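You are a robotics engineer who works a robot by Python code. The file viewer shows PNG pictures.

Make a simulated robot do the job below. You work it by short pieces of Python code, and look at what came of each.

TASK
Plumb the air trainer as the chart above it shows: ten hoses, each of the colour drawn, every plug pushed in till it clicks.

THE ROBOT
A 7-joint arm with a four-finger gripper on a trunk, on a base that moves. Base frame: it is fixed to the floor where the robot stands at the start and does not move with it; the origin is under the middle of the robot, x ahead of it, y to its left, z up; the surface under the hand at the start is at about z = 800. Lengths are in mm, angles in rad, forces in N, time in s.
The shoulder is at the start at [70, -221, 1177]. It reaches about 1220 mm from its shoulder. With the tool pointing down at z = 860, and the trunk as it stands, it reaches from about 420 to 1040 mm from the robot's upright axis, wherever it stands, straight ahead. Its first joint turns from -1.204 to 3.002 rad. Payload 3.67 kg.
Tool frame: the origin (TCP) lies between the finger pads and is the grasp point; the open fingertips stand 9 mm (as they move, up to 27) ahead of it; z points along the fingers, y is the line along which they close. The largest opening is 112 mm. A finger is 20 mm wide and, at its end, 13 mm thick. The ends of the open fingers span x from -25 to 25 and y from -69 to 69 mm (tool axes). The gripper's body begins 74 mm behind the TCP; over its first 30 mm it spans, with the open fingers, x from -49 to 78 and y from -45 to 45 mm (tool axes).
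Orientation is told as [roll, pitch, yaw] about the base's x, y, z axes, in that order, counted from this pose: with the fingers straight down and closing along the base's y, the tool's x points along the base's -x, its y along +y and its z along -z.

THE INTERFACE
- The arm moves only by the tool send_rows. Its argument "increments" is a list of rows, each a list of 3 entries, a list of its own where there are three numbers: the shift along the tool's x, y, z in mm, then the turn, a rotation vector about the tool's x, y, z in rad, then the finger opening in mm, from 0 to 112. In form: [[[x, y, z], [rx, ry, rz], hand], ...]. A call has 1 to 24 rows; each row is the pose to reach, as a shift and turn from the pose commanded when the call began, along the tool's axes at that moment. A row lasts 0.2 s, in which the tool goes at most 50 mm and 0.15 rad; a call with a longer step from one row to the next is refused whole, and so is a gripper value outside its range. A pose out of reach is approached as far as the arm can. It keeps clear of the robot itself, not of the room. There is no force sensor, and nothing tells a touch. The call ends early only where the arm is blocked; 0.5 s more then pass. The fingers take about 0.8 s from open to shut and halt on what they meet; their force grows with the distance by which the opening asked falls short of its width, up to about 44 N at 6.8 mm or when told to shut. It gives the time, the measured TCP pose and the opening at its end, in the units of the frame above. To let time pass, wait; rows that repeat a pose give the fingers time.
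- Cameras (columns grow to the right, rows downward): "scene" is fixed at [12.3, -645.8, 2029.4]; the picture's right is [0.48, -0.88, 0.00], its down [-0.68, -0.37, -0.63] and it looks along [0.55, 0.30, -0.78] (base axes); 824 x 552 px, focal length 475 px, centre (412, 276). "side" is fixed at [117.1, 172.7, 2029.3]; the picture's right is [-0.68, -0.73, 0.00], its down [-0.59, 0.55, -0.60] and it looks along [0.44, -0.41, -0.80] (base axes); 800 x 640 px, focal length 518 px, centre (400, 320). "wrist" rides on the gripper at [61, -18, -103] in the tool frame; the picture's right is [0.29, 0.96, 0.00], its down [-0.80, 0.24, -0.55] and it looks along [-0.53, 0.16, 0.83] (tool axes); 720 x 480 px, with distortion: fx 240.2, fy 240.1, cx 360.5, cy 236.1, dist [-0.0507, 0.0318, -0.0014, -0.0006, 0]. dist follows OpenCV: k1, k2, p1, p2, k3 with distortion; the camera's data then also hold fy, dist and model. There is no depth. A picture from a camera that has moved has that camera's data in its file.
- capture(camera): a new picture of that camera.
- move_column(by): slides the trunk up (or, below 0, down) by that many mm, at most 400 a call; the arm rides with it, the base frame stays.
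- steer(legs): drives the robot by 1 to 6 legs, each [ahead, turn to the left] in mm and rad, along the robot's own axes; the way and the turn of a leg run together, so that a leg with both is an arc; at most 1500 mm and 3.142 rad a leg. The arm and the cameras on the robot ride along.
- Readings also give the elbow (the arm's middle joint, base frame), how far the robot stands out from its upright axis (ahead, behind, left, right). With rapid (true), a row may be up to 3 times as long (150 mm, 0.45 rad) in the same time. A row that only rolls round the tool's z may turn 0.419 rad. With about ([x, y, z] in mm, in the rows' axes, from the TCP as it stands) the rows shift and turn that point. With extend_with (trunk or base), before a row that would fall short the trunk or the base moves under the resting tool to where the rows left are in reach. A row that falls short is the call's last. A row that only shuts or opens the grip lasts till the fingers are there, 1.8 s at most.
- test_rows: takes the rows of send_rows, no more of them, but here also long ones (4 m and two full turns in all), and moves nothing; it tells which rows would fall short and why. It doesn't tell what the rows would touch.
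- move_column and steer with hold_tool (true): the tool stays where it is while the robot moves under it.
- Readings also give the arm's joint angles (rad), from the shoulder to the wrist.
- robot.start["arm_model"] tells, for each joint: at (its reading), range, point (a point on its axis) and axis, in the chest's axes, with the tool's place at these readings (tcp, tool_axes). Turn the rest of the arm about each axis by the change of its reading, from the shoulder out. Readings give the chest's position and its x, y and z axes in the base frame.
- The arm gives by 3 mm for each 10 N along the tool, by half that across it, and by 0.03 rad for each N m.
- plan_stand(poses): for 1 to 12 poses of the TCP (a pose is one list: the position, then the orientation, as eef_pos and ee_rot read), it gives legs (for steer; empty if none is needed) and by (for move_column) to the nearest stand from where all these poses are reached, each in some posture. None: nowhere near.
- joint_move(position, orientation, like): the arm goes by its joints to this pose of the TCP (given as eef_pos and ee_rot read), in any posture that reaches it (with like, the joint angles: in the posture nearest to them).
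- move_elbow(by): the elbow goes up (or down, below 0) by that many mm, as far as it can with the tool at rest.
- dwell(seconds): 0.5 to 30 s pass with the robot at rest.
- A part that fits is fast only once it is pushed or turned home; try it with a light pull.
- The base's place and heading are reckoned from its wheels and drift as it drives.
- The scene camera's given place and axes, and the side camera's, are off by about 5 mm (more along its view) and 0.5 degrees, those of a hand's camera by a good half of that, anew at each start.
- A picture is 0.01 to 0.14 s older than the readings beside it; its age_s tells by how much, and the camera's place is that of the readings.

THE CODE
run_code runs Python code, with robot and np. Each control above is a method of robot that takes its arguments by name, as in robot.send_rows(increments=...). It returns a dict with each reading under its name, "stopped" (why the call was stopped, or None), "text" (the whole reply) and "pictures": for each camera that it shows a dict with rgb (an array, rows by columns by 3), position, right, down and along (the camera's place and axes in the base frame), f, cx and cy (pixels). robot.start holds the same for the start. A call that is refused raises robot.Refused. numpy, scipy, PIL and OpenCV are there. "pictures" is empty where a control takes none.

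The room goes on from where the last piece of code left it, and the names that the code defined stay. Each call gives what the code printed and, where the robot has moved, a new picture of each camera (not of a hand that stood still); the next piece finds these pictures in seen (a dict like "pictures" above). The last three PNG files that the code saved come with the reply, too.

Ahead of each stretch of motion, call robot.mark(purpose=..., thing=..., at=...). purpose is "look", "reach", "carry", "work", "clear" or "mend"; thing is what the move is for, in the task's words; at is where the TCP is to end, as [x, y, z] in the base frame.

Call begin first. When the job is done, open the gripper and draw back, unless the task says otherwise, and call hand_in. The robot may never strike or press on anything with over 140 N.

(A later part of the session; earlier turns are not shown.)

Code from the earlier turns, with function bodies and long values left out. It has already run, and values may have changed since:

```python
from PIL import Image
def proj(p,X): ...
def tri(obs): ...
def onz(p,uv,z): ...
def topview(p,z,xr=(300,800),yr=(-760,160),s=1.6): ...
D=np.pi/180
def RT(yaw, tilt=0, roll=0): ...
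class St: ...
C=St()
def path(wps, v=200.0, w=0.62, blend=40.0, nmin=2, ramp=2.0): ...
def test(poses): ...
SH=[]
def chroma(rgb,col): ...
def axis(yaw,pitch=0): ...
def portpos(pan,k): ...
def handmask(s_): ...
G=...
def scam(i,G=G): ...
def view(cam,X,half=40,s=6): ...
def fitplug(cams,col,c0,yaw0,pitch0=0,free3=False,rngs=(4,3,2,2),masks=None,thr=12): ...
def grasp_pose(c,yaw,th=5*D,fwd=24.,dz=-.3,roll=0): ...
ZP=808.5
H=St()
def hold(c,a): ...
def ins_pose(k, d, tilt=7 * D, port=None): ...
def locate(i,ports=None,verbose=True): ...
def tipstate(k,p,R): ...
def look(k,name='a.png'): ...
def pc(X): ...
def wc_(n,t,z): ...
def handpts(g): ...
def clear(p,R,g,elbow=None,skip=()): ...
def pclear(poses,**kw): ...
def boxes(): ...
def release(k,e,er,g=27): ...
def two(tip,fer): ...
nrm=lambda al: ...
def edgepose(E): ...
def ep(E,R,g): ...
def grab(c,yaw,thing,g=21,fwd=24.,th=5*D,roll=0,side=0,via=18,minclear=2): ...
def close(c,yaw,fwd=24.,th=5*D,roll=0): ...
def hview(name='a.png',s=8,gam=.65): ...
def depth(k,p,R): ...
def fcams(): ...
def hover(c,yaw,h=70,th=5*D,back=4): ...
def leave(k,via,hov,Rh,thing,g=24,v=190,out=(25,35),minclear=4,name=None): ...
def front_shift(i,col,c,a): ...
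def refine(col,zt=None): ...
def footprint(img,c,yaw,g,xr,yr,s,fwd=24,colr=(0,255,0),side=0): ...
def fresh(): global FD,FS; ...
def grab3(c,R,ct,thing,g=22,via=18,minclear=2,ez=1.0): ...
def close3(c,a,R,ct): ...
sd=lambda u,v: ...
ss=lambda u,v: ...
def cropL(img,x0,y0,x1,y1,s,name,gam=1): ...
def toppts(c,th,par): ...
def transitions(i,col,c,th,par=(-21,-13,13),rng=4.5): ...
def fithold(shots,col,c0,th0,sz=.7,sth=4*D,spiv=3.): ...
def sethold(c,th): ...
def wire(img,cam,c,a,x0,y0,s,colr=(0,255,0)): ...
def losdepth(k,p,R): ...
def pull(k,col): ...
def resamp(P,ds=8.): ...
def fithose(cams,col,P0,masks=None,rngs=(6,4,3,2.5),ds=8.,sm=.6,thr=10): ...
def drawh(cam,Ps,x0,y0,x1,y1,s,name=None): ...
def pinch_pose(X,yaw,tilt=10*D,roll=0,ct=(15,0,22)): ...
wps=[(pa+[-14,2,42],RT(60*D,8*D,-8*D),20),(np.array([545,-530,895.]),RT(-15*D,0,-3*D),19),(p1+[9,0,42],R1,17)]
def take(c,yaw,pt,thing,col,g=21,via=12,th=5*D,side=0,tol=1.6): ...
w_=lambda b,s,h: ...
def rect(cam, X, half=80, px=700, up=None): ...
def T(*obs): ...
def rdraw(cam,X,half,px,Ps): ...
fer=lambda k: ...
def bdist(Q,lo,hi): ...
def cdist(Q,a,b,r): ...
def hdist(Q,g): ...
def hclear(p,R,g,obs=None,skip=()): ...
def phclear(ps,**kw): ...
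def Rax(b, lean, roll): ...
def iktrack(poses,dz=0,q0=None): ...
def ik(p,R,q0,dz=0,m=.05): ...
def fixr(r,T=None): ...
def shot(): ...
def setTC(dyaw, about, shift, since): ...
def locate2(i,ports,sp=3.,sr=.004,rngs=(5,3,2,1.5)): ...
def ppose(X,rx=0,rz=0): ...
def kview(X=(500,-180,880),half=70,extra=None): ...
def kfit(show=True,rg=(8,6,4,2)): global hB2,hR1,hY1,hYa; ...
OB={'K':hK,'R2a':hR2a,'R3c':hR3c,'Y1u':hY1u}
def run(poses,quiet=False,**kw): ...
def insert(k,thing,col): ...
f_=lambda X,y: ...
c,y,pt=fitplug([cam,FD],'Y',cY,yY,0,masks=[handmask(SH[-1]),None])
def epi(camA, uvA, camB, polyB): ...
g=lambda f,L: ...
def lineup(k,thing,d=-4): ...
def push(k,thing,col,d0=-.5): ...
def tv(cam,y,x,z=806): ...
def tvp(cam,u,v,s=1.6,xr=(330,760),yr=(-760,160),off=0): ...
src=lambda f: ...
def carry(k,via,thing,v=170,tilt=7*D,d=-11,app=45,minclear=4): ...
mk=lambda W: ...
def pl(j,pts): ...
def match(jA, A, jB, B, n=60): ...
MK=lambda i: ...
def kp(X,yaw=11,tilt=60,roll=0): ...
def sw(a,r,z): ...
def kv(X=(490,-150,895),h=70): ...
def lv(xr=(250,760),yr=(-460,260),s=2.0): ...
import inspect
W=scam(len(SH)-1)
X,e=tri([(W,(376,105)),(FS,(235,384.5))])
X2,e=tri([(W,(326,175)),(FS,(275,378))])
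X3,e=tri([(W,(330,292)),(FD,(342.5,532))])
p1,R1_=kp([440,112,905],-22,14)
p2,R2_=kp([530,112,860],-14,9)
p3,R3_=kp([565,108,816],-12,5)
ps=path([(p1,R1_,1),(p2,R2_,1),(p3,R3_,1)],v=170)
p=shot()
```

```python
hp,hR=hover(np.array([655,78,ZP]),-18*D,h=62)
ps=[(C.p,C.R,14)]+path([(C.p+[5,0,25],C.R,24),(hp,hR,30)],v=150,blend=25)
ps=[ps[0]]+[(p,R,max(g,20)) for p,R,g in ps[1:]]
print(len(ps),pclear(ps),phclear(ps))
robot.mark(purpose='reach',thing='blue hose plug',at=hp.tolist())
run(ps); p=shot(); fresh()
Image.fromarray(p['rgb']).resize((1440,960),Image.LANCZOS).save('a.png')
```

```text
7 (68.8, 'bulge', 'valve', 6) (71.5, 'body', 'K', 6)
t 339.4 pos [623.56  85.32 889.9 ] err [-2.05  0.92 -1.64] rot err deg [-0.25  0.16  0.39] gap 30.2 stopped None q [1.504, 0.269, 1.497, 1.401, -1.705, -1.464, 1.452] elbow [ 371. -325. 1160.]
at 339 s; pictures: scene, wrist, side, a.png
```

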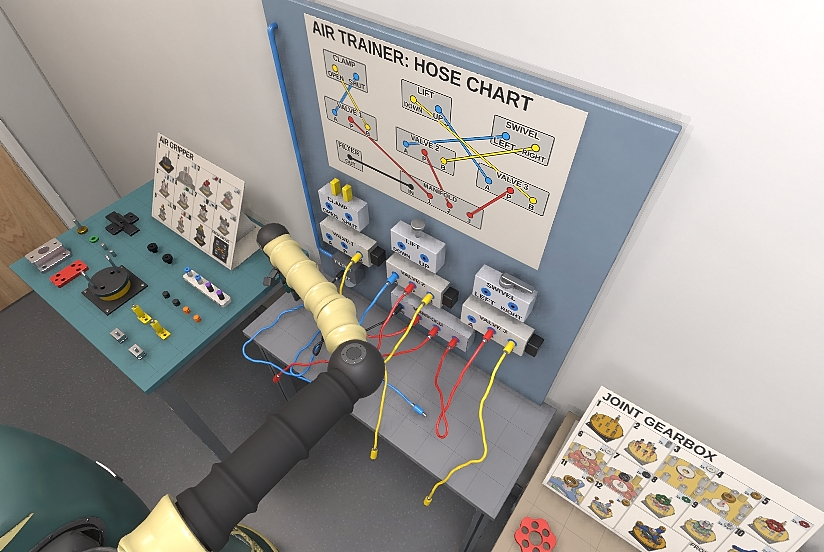

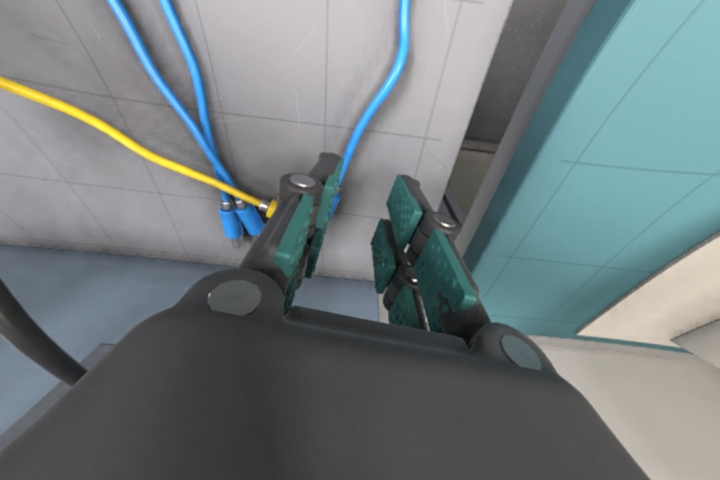

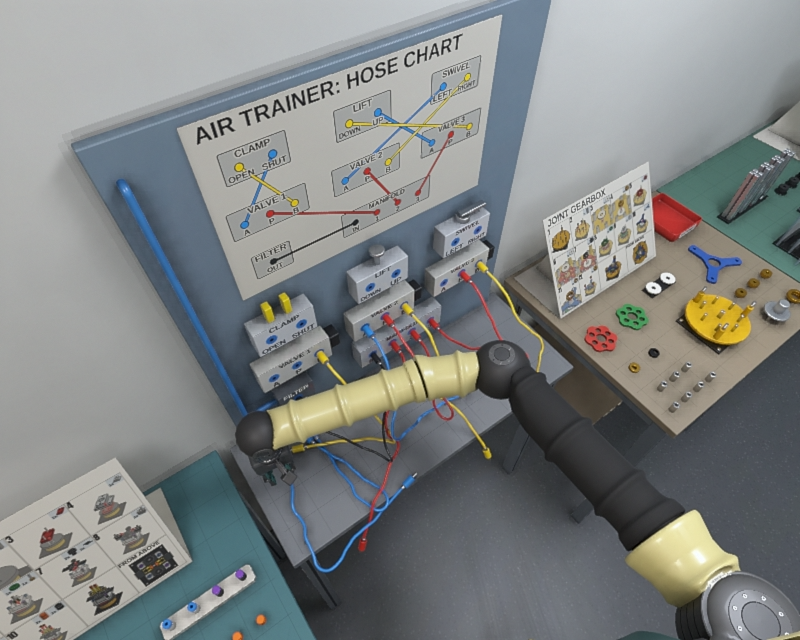

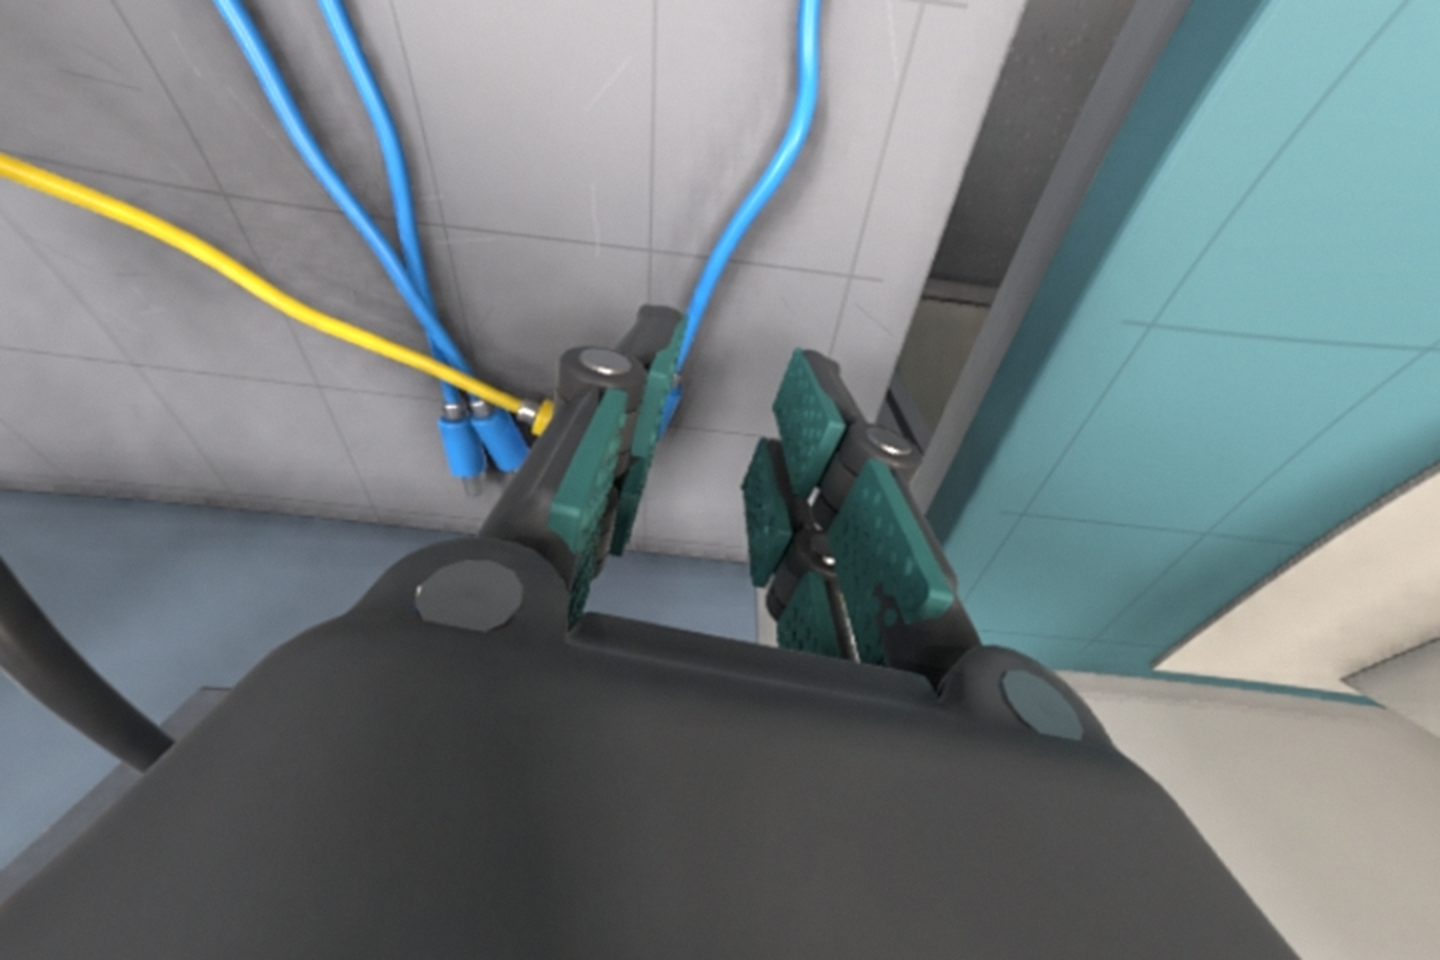

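```python
W=scam(len(SH)-1)
pts=[(405,25),(402,62),(385,87),(367,113),(354,142),(343,177),(338.5,190),(339,197),(331,217)]
print(np.array([onz(W,u,z) for u,z in zip(pts,[804,804,804,804,805,807,808,808,808])]).round(1))
print('Y1 ferr',onz(W,(263,206),812))
img,w=view(W,np.array([660,62,808.]),55,8); Image.fromarray(img).save('a.png')
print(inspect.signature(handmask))
```

```text
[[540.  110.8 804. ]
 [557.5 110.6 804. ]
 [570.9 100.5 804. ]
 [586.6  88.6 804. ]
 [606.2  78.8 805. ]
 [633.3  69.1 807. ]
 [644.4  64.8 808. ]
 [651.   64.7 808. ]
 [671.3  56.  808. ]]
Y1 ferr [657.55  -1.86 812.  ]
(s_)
at 339 s; pictures: a.png
```

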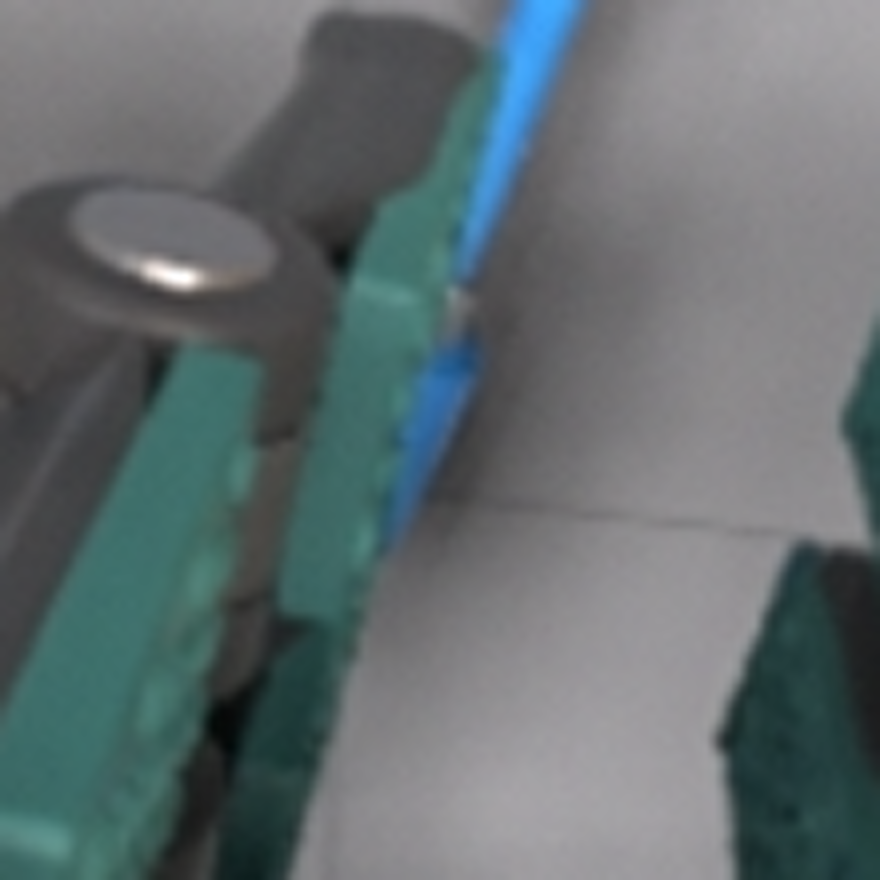

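```python
c=np.array([660,55,ZP]); yaw=-24*D
hp,hR=hover(c,yaw,h=30,back=0)
ps=path([(hp,hR,27)],v=110); print(len(ps),pclear(ps),phclear(ps))
robot.mark(purpose='reach',thing='blue hose plug',at=hp.tolist())
run(ps); p=shot(); W=scam(len(SH)-1)
c,yaw,pt=fitplug([W],'blue',c,yaw,rngs=(6,4,3,2),masks=[handmask(SH[-1])])
img,w=view(W,c,55,8); wire(img,W,c,axis(yaw,pt),*w); Image.fromarray(img).save('a.png')
```

```text
4 (55.9, 'body', 'plugOUT', 3) (39.3, 'tip', 'Y1', 3)
t 340.7 pos [635.75  62.77 857.7 ] err [ 0.66 -0.04 -1.84] rot err deg [-0.15  0.08  0.32] gap 26.9 stopped None q [1.478, 0.286, 1.48, 1.375, -1.723, -1.436, 1.52] elbow [ 367. -336. 1145.]
Traceback (most recent call last):
  File "code196", line 6, in <module>
    c,yaw,pt=fitplug([W],'blue',c,yaw,rngs=(6,4,3,2),masks=[handmask(SH[-1])])
             ~~~~~~~^^^^^^^^^^^^^^^^^^^^^^^^^^^^^^^^^^^^^^^^^^^^^^^^^^^^^^^^^^
  File "code17", line 11, in fitplug
    m,n,ok=plugedges(cam,ch,x[[0,1,3]],axis(x[2],x[4]),PR,PLEN,rng,thr)
           ~~~~~~~~~^^^^^^^^^^^^^^^^^^^^^^^^^^^^^^^^^^^^^^^^^^^^^^^^^^^
  File "code12", line 44, in plugedges
    m,ok=edges(ch,uv,n,rng,thr); return m,n,ok
         ~~~~~^^^^^^^^^^^^^^^^^
  File "code12", line 12, in edges
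    V=map_coordinates(ch,[P[...,1],P[...,0]],order=1,mode='nearest')
RuntimeError: input and output rank must be > 0
at 341 s; pictures: scene, wrist, side
```

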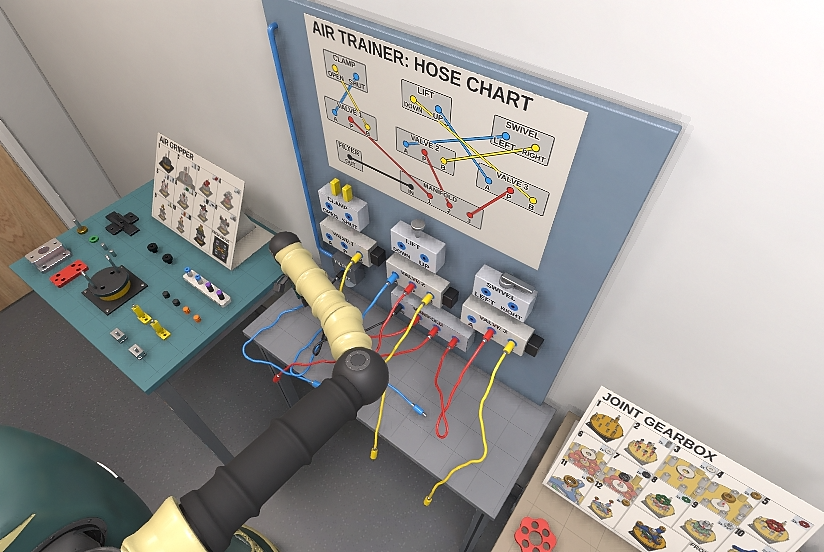

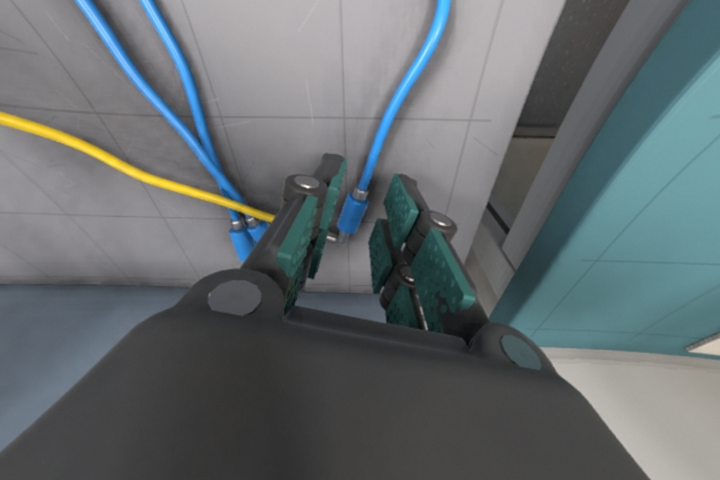

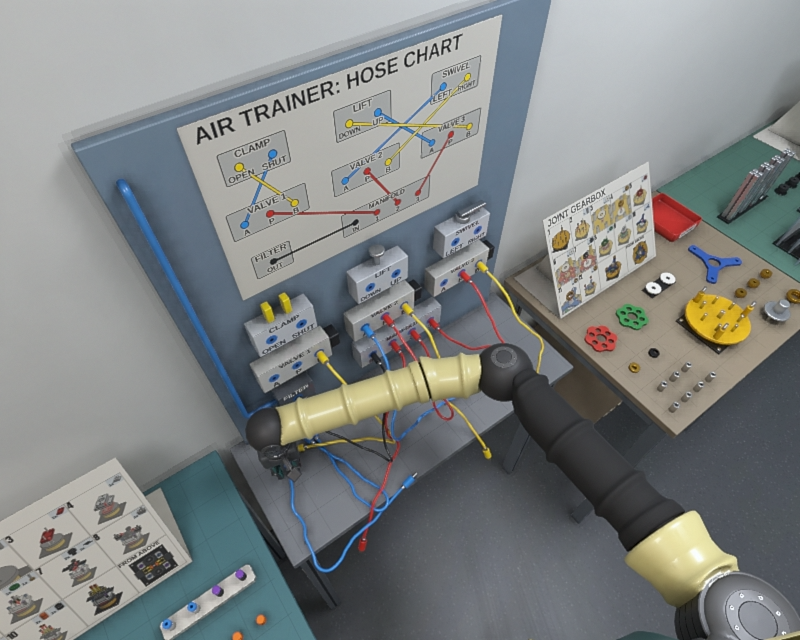

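```python
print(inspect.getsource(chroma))
c,yaw,pt=fitplug([W],'b',c,yaw,rngs=(6,4,3,2))
img,w=view(W,c,55,8); wire(img,W,c,axis(yaw,pt),*w); Image.fromarray(img).save('a.png')
```

```text
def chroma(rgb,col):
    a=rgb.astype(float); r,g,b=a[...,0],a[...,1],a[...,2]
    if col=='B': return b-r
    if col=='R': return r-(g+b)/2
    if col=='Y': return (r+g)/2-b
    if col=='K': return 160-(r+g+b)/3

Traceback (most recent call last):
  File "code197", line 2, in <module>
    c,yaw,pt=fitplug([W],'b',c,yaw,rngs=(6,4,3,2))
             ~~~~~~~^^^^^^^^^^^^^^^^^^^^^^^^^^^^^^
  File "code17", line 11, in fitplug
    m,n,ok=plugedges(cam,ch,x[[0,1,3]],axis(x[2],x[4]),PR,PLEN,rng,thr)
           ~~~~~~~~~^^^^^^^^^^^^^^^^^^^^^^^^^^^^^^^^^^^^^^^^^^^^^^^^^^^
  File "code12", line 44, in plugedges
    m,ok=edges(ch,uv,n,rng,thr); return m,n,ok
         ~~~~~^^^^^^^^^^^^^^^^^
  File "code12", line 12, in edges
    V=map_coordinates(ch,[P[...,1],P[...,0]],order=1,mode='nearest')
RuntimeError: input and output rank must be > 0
at 341 s; pictures: none, as the robot has not moved
```

```python
c,yaw,pt=fitplug([W],'B',c,yaw,rngs=(6,4,3,2))
img,w=view(W,c,55,8); wire(img,W,c,axis(yaw,pt),*w); Image.fromarray(img).save('a.png')
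```

```text
plug [657.65  53.82 808.5 ] yaw -26.7 pitch -0.0 n [24] rms 0.11
at 341 s; pictures: a.png
```

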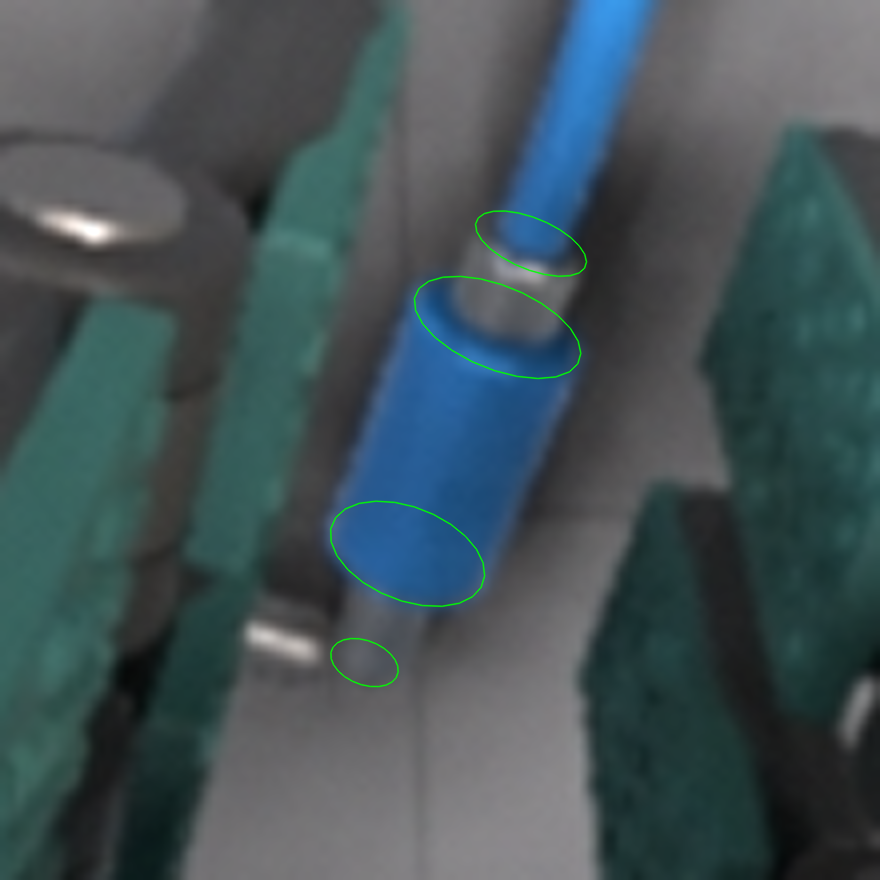

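```python
H.g=6
take(c,yaw,pt,'blue hose plug','B')
```

```text
clearance (57.1, 'body', 'plugOUT', 0)
off target [-0.69 -0.76 -0.98]
t 342.5 pos [633.14  66.56 828.5 ] err [-1.47  0.45 -0.72] rot err deg [0.14 0.23 0.13] gap 15.7 stopped None q [1.454, 0.278, 1.466, 1.365, -1.742, -1.408, 1.574] elbow [ 365. -329. 1128.]
off target [-0.7   1.23  0.13]
held [-25.17   0.    23.43] 4.964954294201518
in hand [-25.19  23.53] angle 5.4 [-0.48  0.49  0.01  0.07  0.16 -0.  ]
at 343 s; pictures: scene, wrist, side, a.png
```

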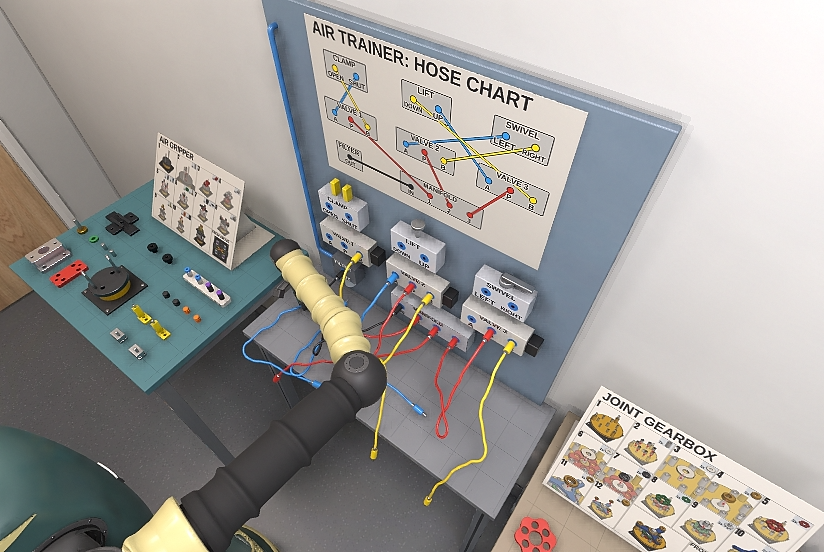

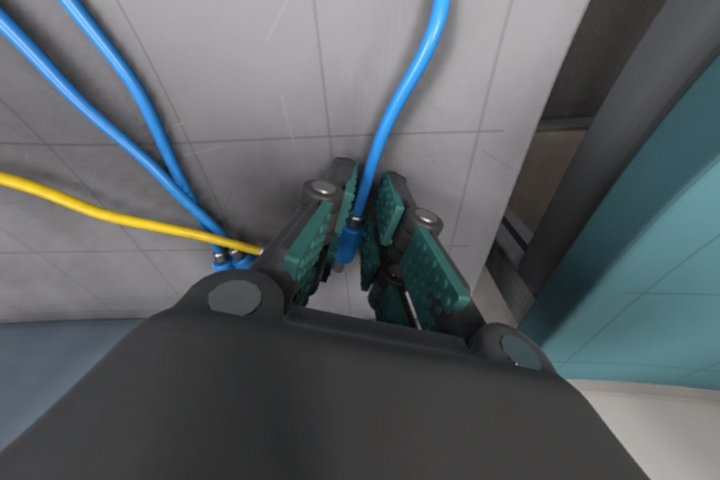

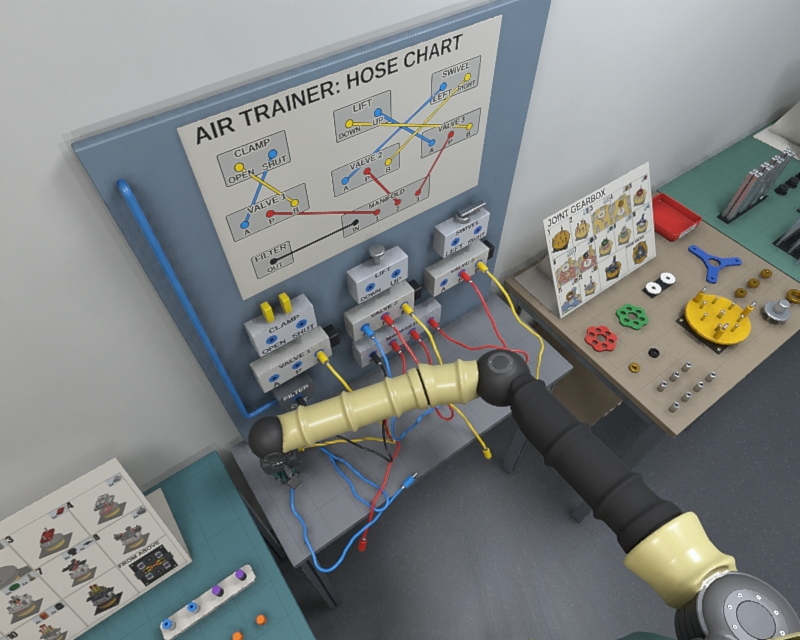

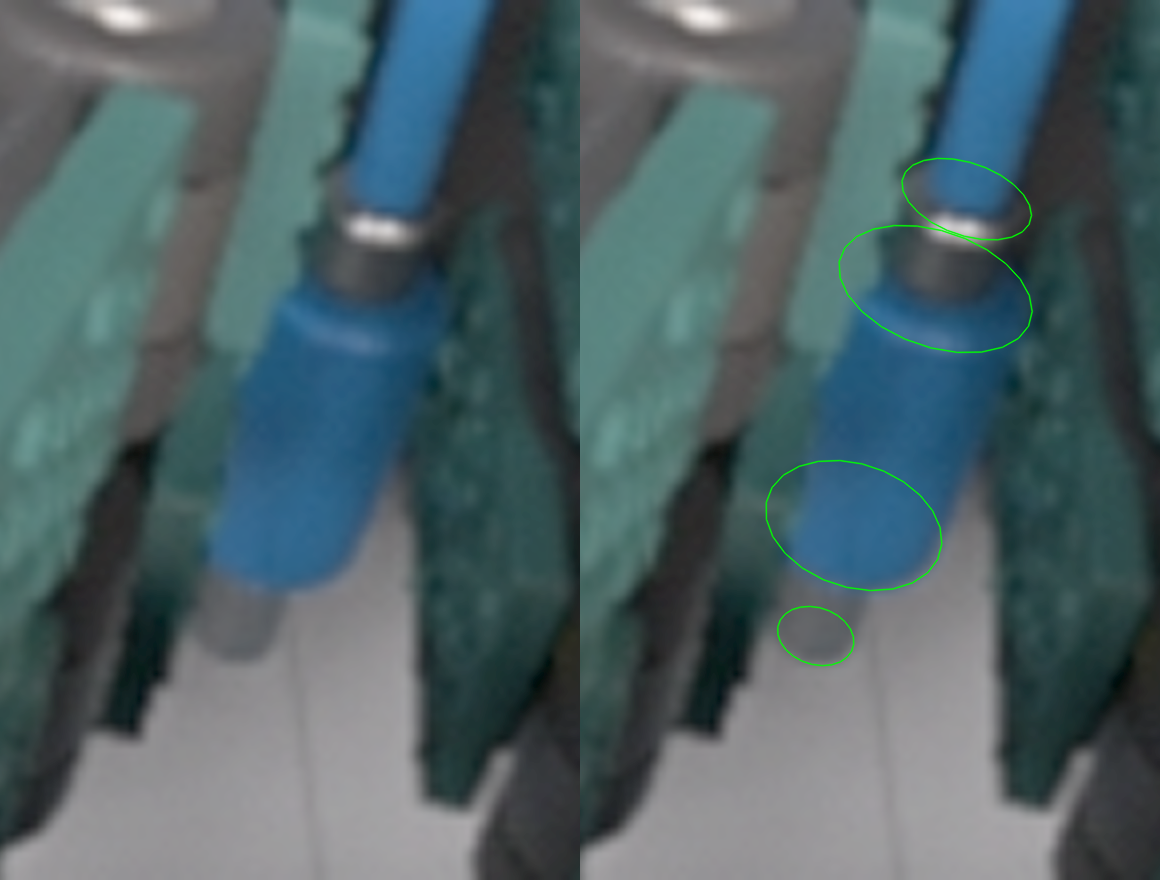

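```python
Ri=RT(G['pan'][0],7.3*D)
wps=[(np.array([600,72,890.]),C.R,6),(np.array([470,70,1030.]),RT(-20*D,7*D),6),(np.array([320,-40,1190.]),RT(-10*D,7*D),6),(np.array([285,-200,1235.]),Ri,6),(wc_([-390,-175,1225]),Ri,6)]
ps=path(wps,v=210,blend=70); print(len(ps),pclear(ps),phclear(ps),wps[-1][0])
for q,e in iktrack([(p,R) for p,R,g in ps[::3]]): print(np.round(q,2),round(e,1))
test(ps)
```

```text
Traceback (most recent call last):
  File "code200", line 2, in <module>
    wps=[(np.array([600,72,890.]),C.R,6),(np.array([470,70,1030.]),RT(-20*D,7*D),6),(np.array([320,-40,1190.]),RT(-10*D,7*D),6),(np.array([285,-200,1235.]),Ri,6),(wc_([-390,-175,1225]),Ri,6)]
                                                                                                                                                                   ~~~^^^^^^^^^^^^^^^^^^
TypeError: wc_() missing 2 required positional arguments: 't' and 'z'
at 343 s; pictures: none, as the robot has not moved
```

```python
Ri=RT(G['pan'][0],7.3*D)
wps=[(np.array([600,72,890.]),C.R,6),(np.array([470,70,1030.]),RT(-20*D,7*D),6),(np.array([320,-40,1190.]),RT(-10*D,7*D),6),(np.array([285,-200,1235.]),Ri,6),(wc_(-390,-175,1225),Ri,6)]
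ps=path(wps,v=210,blend=70); print(len(ps),pclear(ps),phclear(ps),wps[-1][0])
for q,e in iktrack([(p,R) for p,R,g in ps[::3]]): print(np.round(q,2),round(e,1))
test(ps)
```

```text
23 (66.4, 'bulge', 'plugOUT', 0) (46.4, 'tip', 'Y1', 0) [ 264.21 -412.83 1225.  ]
[ 1.47  0.29  1.47  1.4  -1.74 -1.43  1.6 ] 0.0
[ 1.57  0.35  1.51  1.64 -1.68 -1.52  1.71] 0.0
[ 1.67  0.41  1.57  1.86 -1.6  -1.61  1.79] 0.0
[ 1.76  0.53  1.66  2.06 -1.46 -1.69  1.8 ] 0.0
[ 1.84  0.67  1.77  2.2  -1.3  -1.75  1.75] 0.0
[ 1.88  0.9   1.85  2.29 -1.2  -1.82  1.59] 0.0
[ 1.88  1.17  1.89  2.32 -1.18 -1.89  1.35] 0.0
[ 1.86  1.42  1.9   2.28 -1.23 -1.93  1.06] 0.0
every row is in reach
at 343 s; pictures: scene, wrist, side
```

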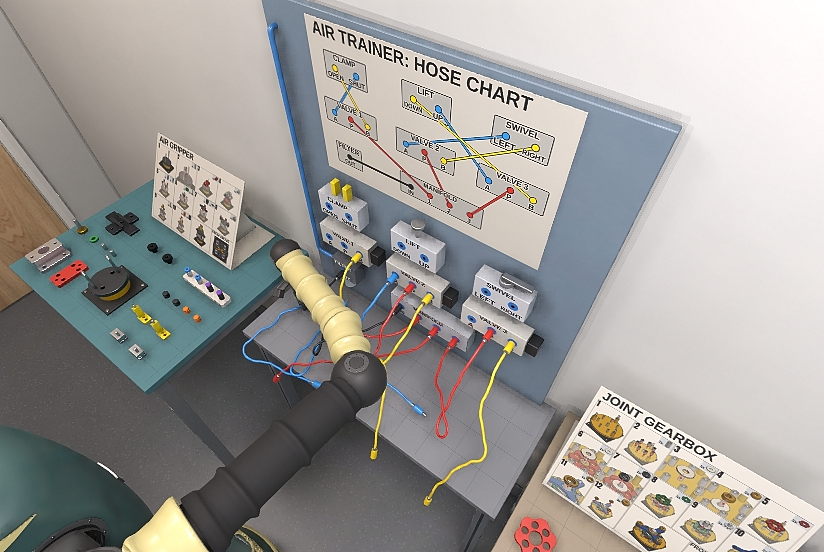

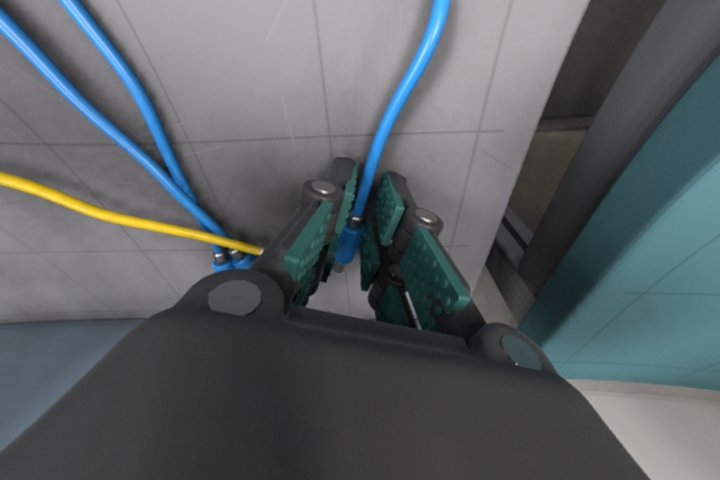

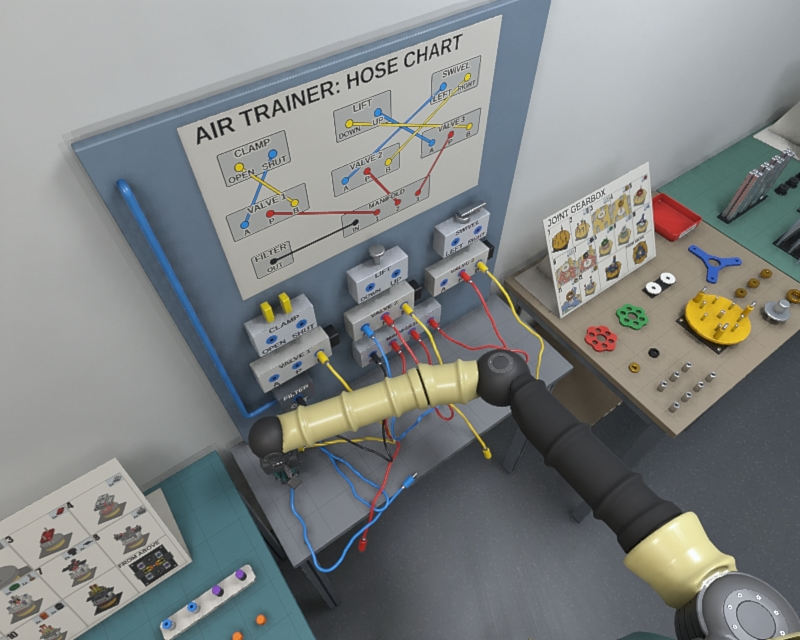

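```python
robot.mark(purpose='carry',thing='blue hose',at=wps[-1][0].tolist())
run(ps); shot(); fresh(); lv((150,760),(-620,200),1.6); Image.open('b.png').save('a.png')
```

```text
t 348.3 pos [ 266.25 -413.11 1222.5 ] err [ 2.04 -0.28 -2.5 ] rot err deg [ 0.1  -0.11  0.01] gap 15.7 stopped None q [1.984, 1.452, 1.751, 2.276, -1.241, -1.908, 1.009] elbow [ -53. -735. 1241.]
at 349 s; pictures: scene, wrist, side, b.png, a.png
```

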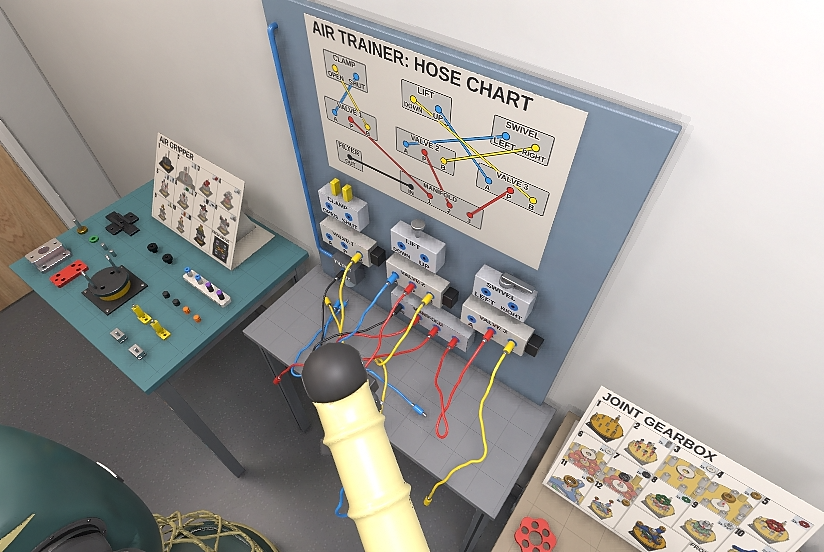

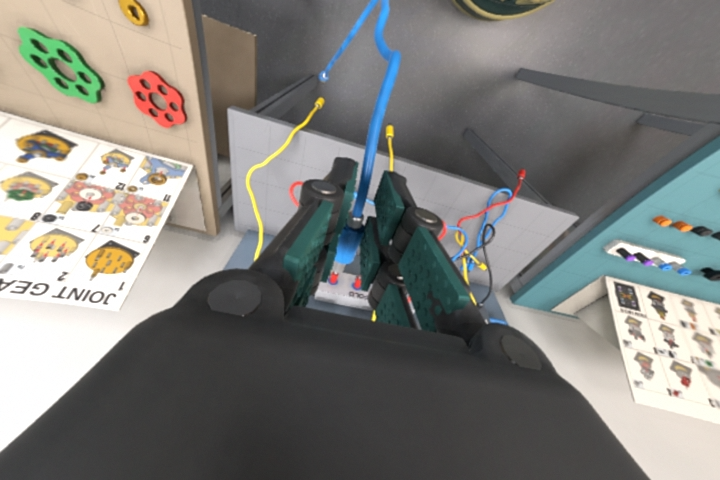

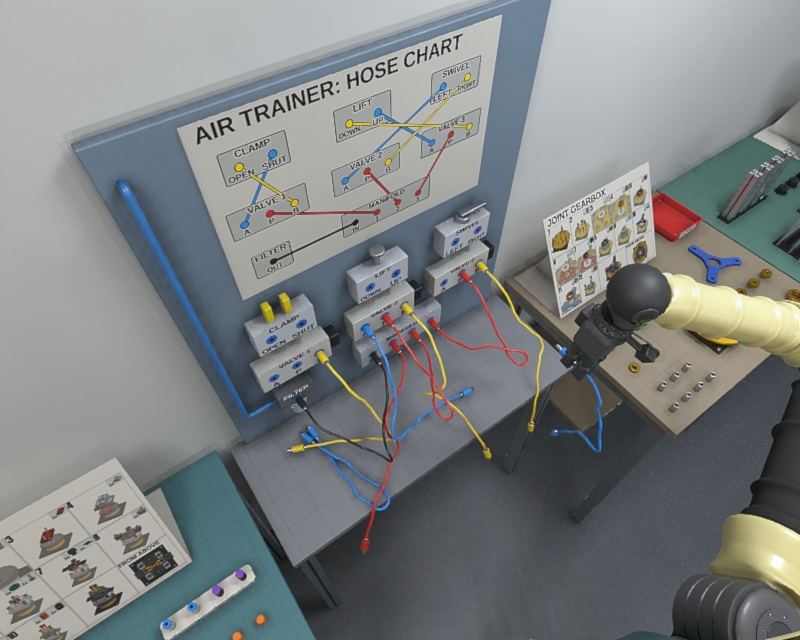

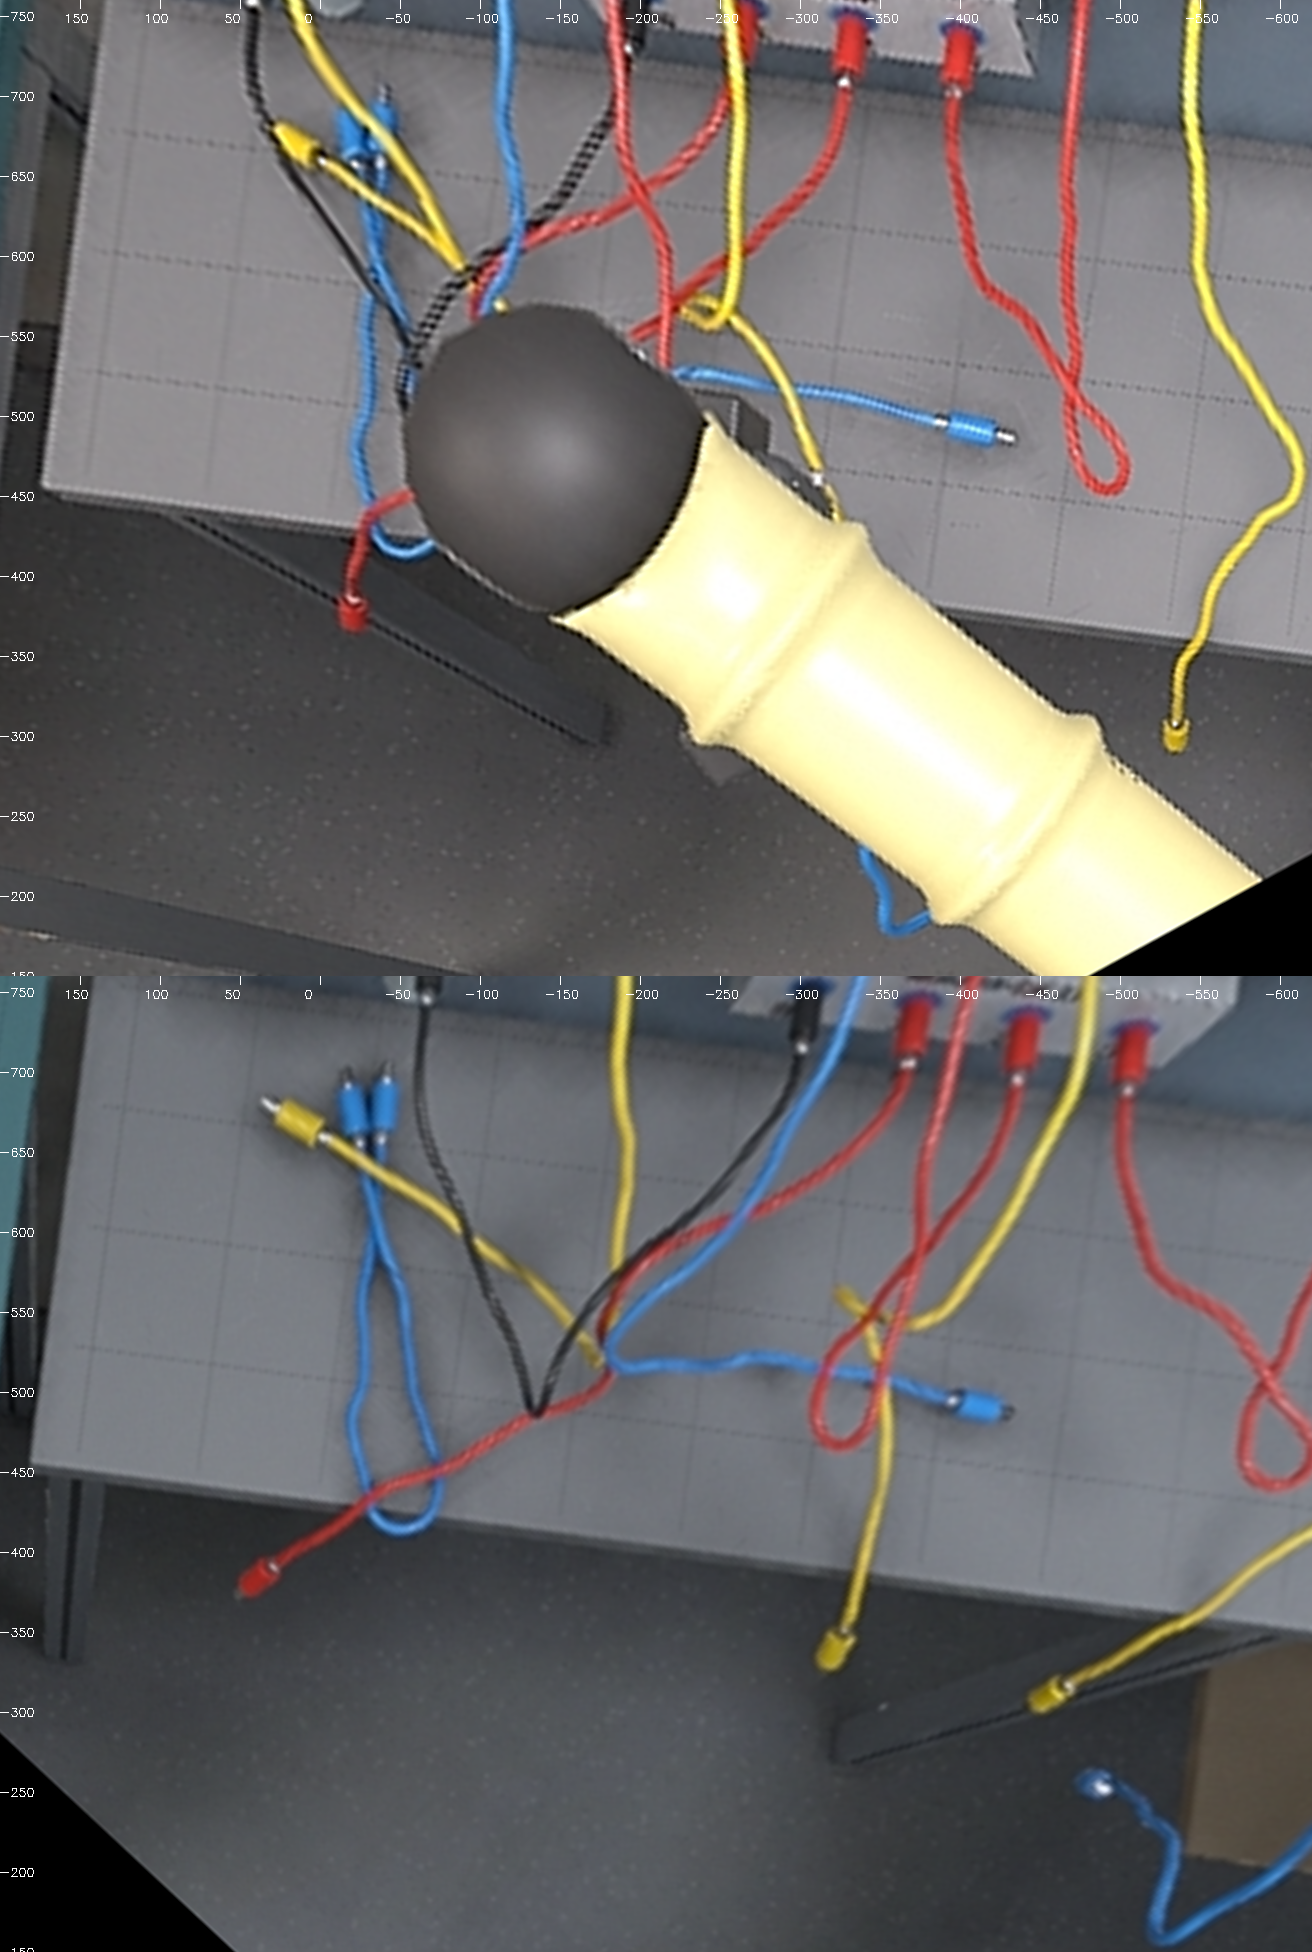

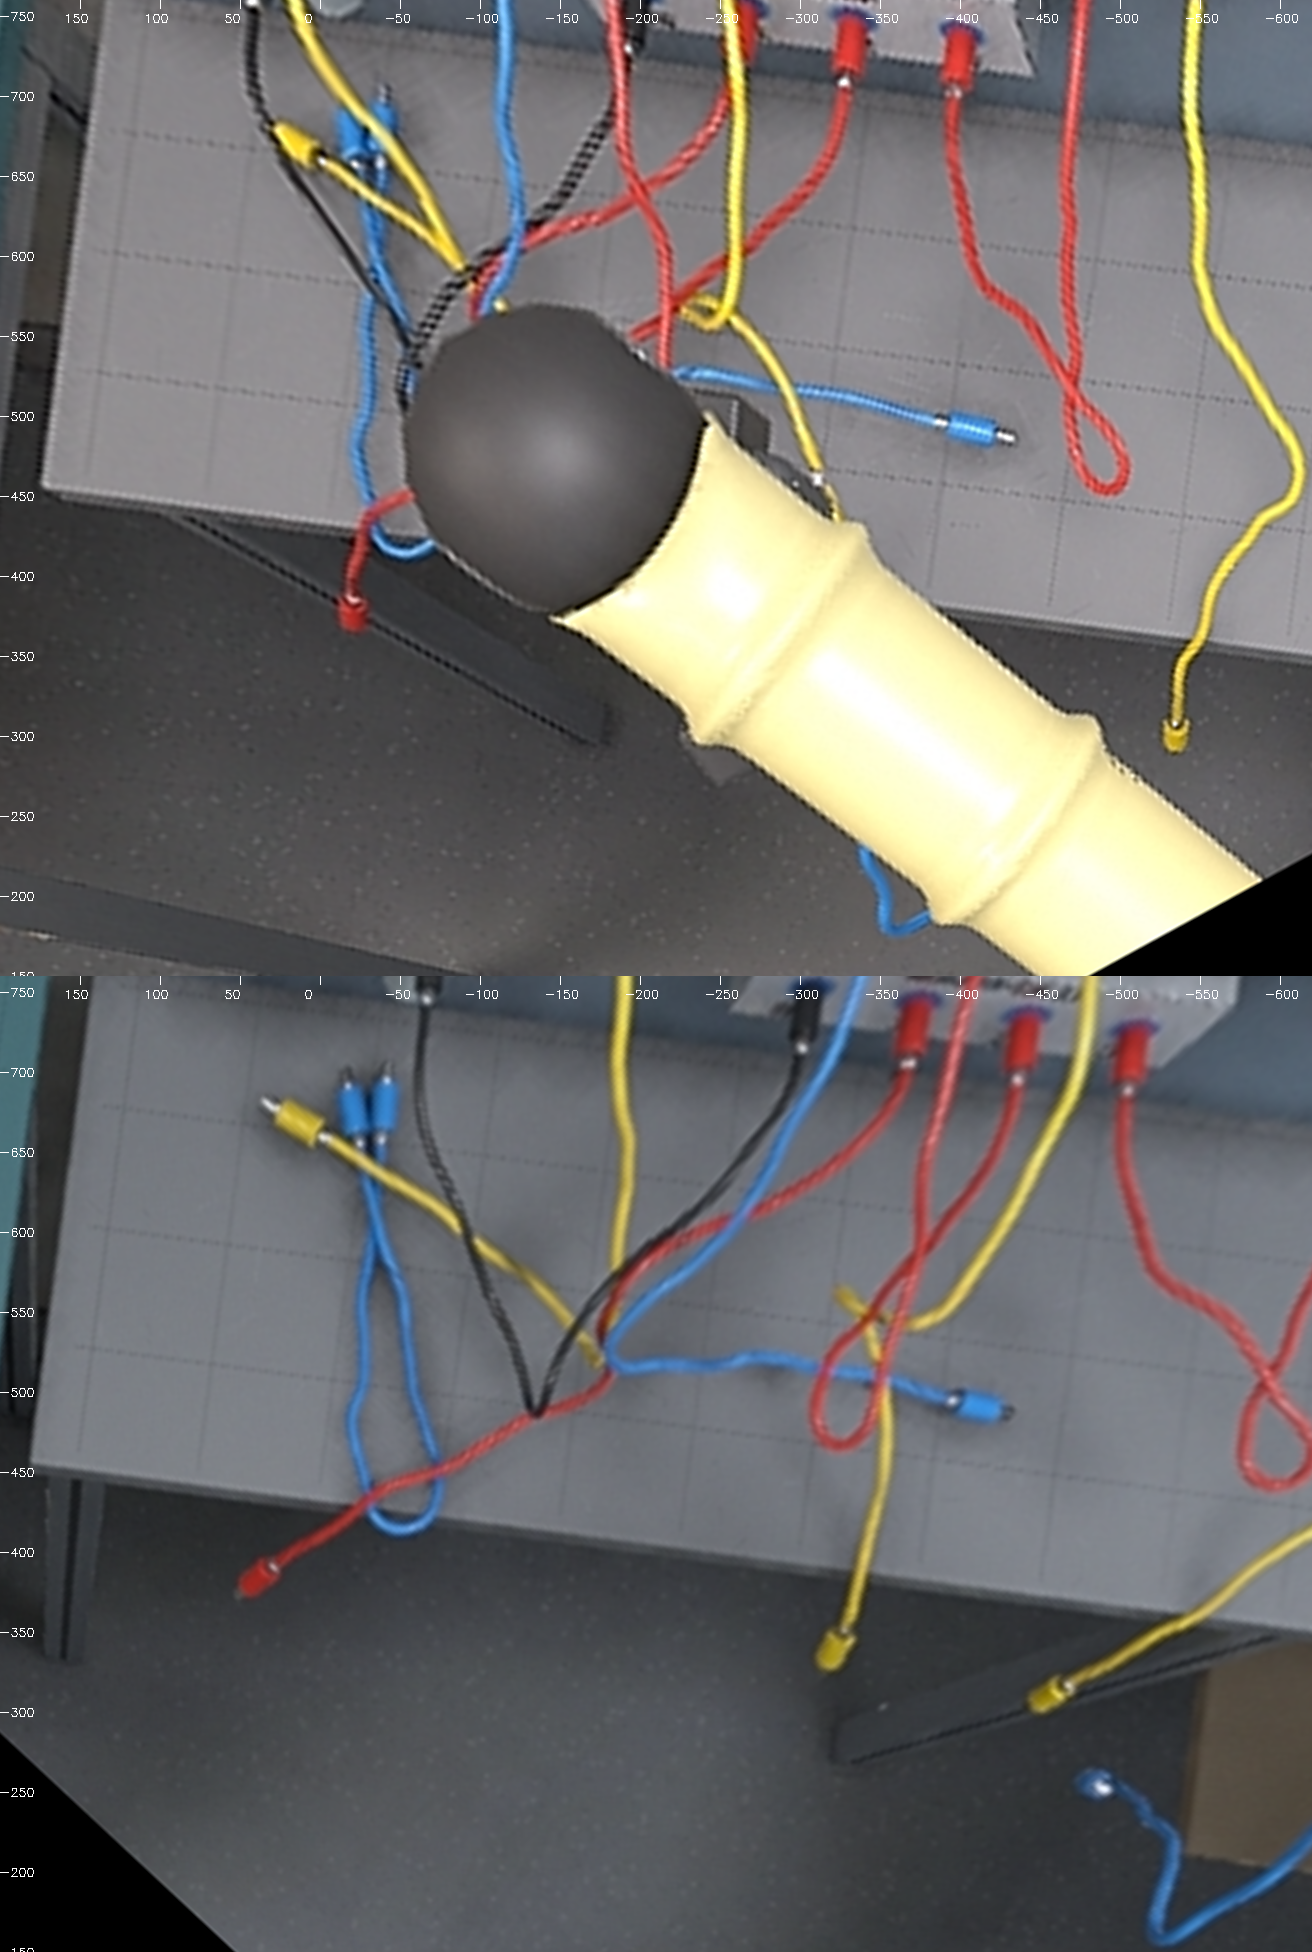

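```python
FS1,FD1,iW1=FS,FD,len(SH)-1
W=scam(iW1)
X,e=tri([(W,(324,76)),(FD,(556,433))]); print(X,e,pc(X))
X,e=tri([(W,(320,103)),(FD,(531,427))]); print('Y3',X,e,pc(X))
X,e=tri([(W,(390,131)),(FD,(487.5,453))]); print('Y2',X,e,pc(X))
X,e=tri([(W,(522,175)),(FD,(365,547)),(FS,(276,380))]); print('R1',X,e,pc(X))
X,e=tri([(FS,(338,513)),(FD,(599,451))]); print('kink',X,e,pc(X))
sethold(*fithold([iW1],'B',H.c.copy(),H.th,sz=.7,sth=2.5*D)); hview()
```

```text
[ 259.27 -499.69  786.87] [np.float64(2.209514581101262), np.float64(2.2095145811011956)] [[-383.56 -261.75  786.87]]
Y3 [ 330.19 -521.32  680.56] [np.float64(2.3051685869233176), np.float64(2.3051685869233602)] [[-310.42 -273.95  680.56]]
Y2 [ 350.22 -348.66  741.46] [np.float64(0.48162573642304135), np.float64(0.4816257364231745)] [[-313.11 -100.15  741.46]]
R1 [403.16  30.22 711.62] [np.float64(3.27617277818987), np.float64(4.036423674680118), np.float64(1.256006136263583)] [[-310.07  282.4   711.62]]
kink [ 149.29 -410.63 1010.09] [np.float64(1.9457276062724123), np.float64(1.9457276062724065)] [[-504.22 -187.81 1010.09]]
in hand [-25.51  23.54] angle 5.8 [ 0.54 -0.68  0.06 -0.04  0.16 -0.11]
at 349 s; pictures: a.png
```

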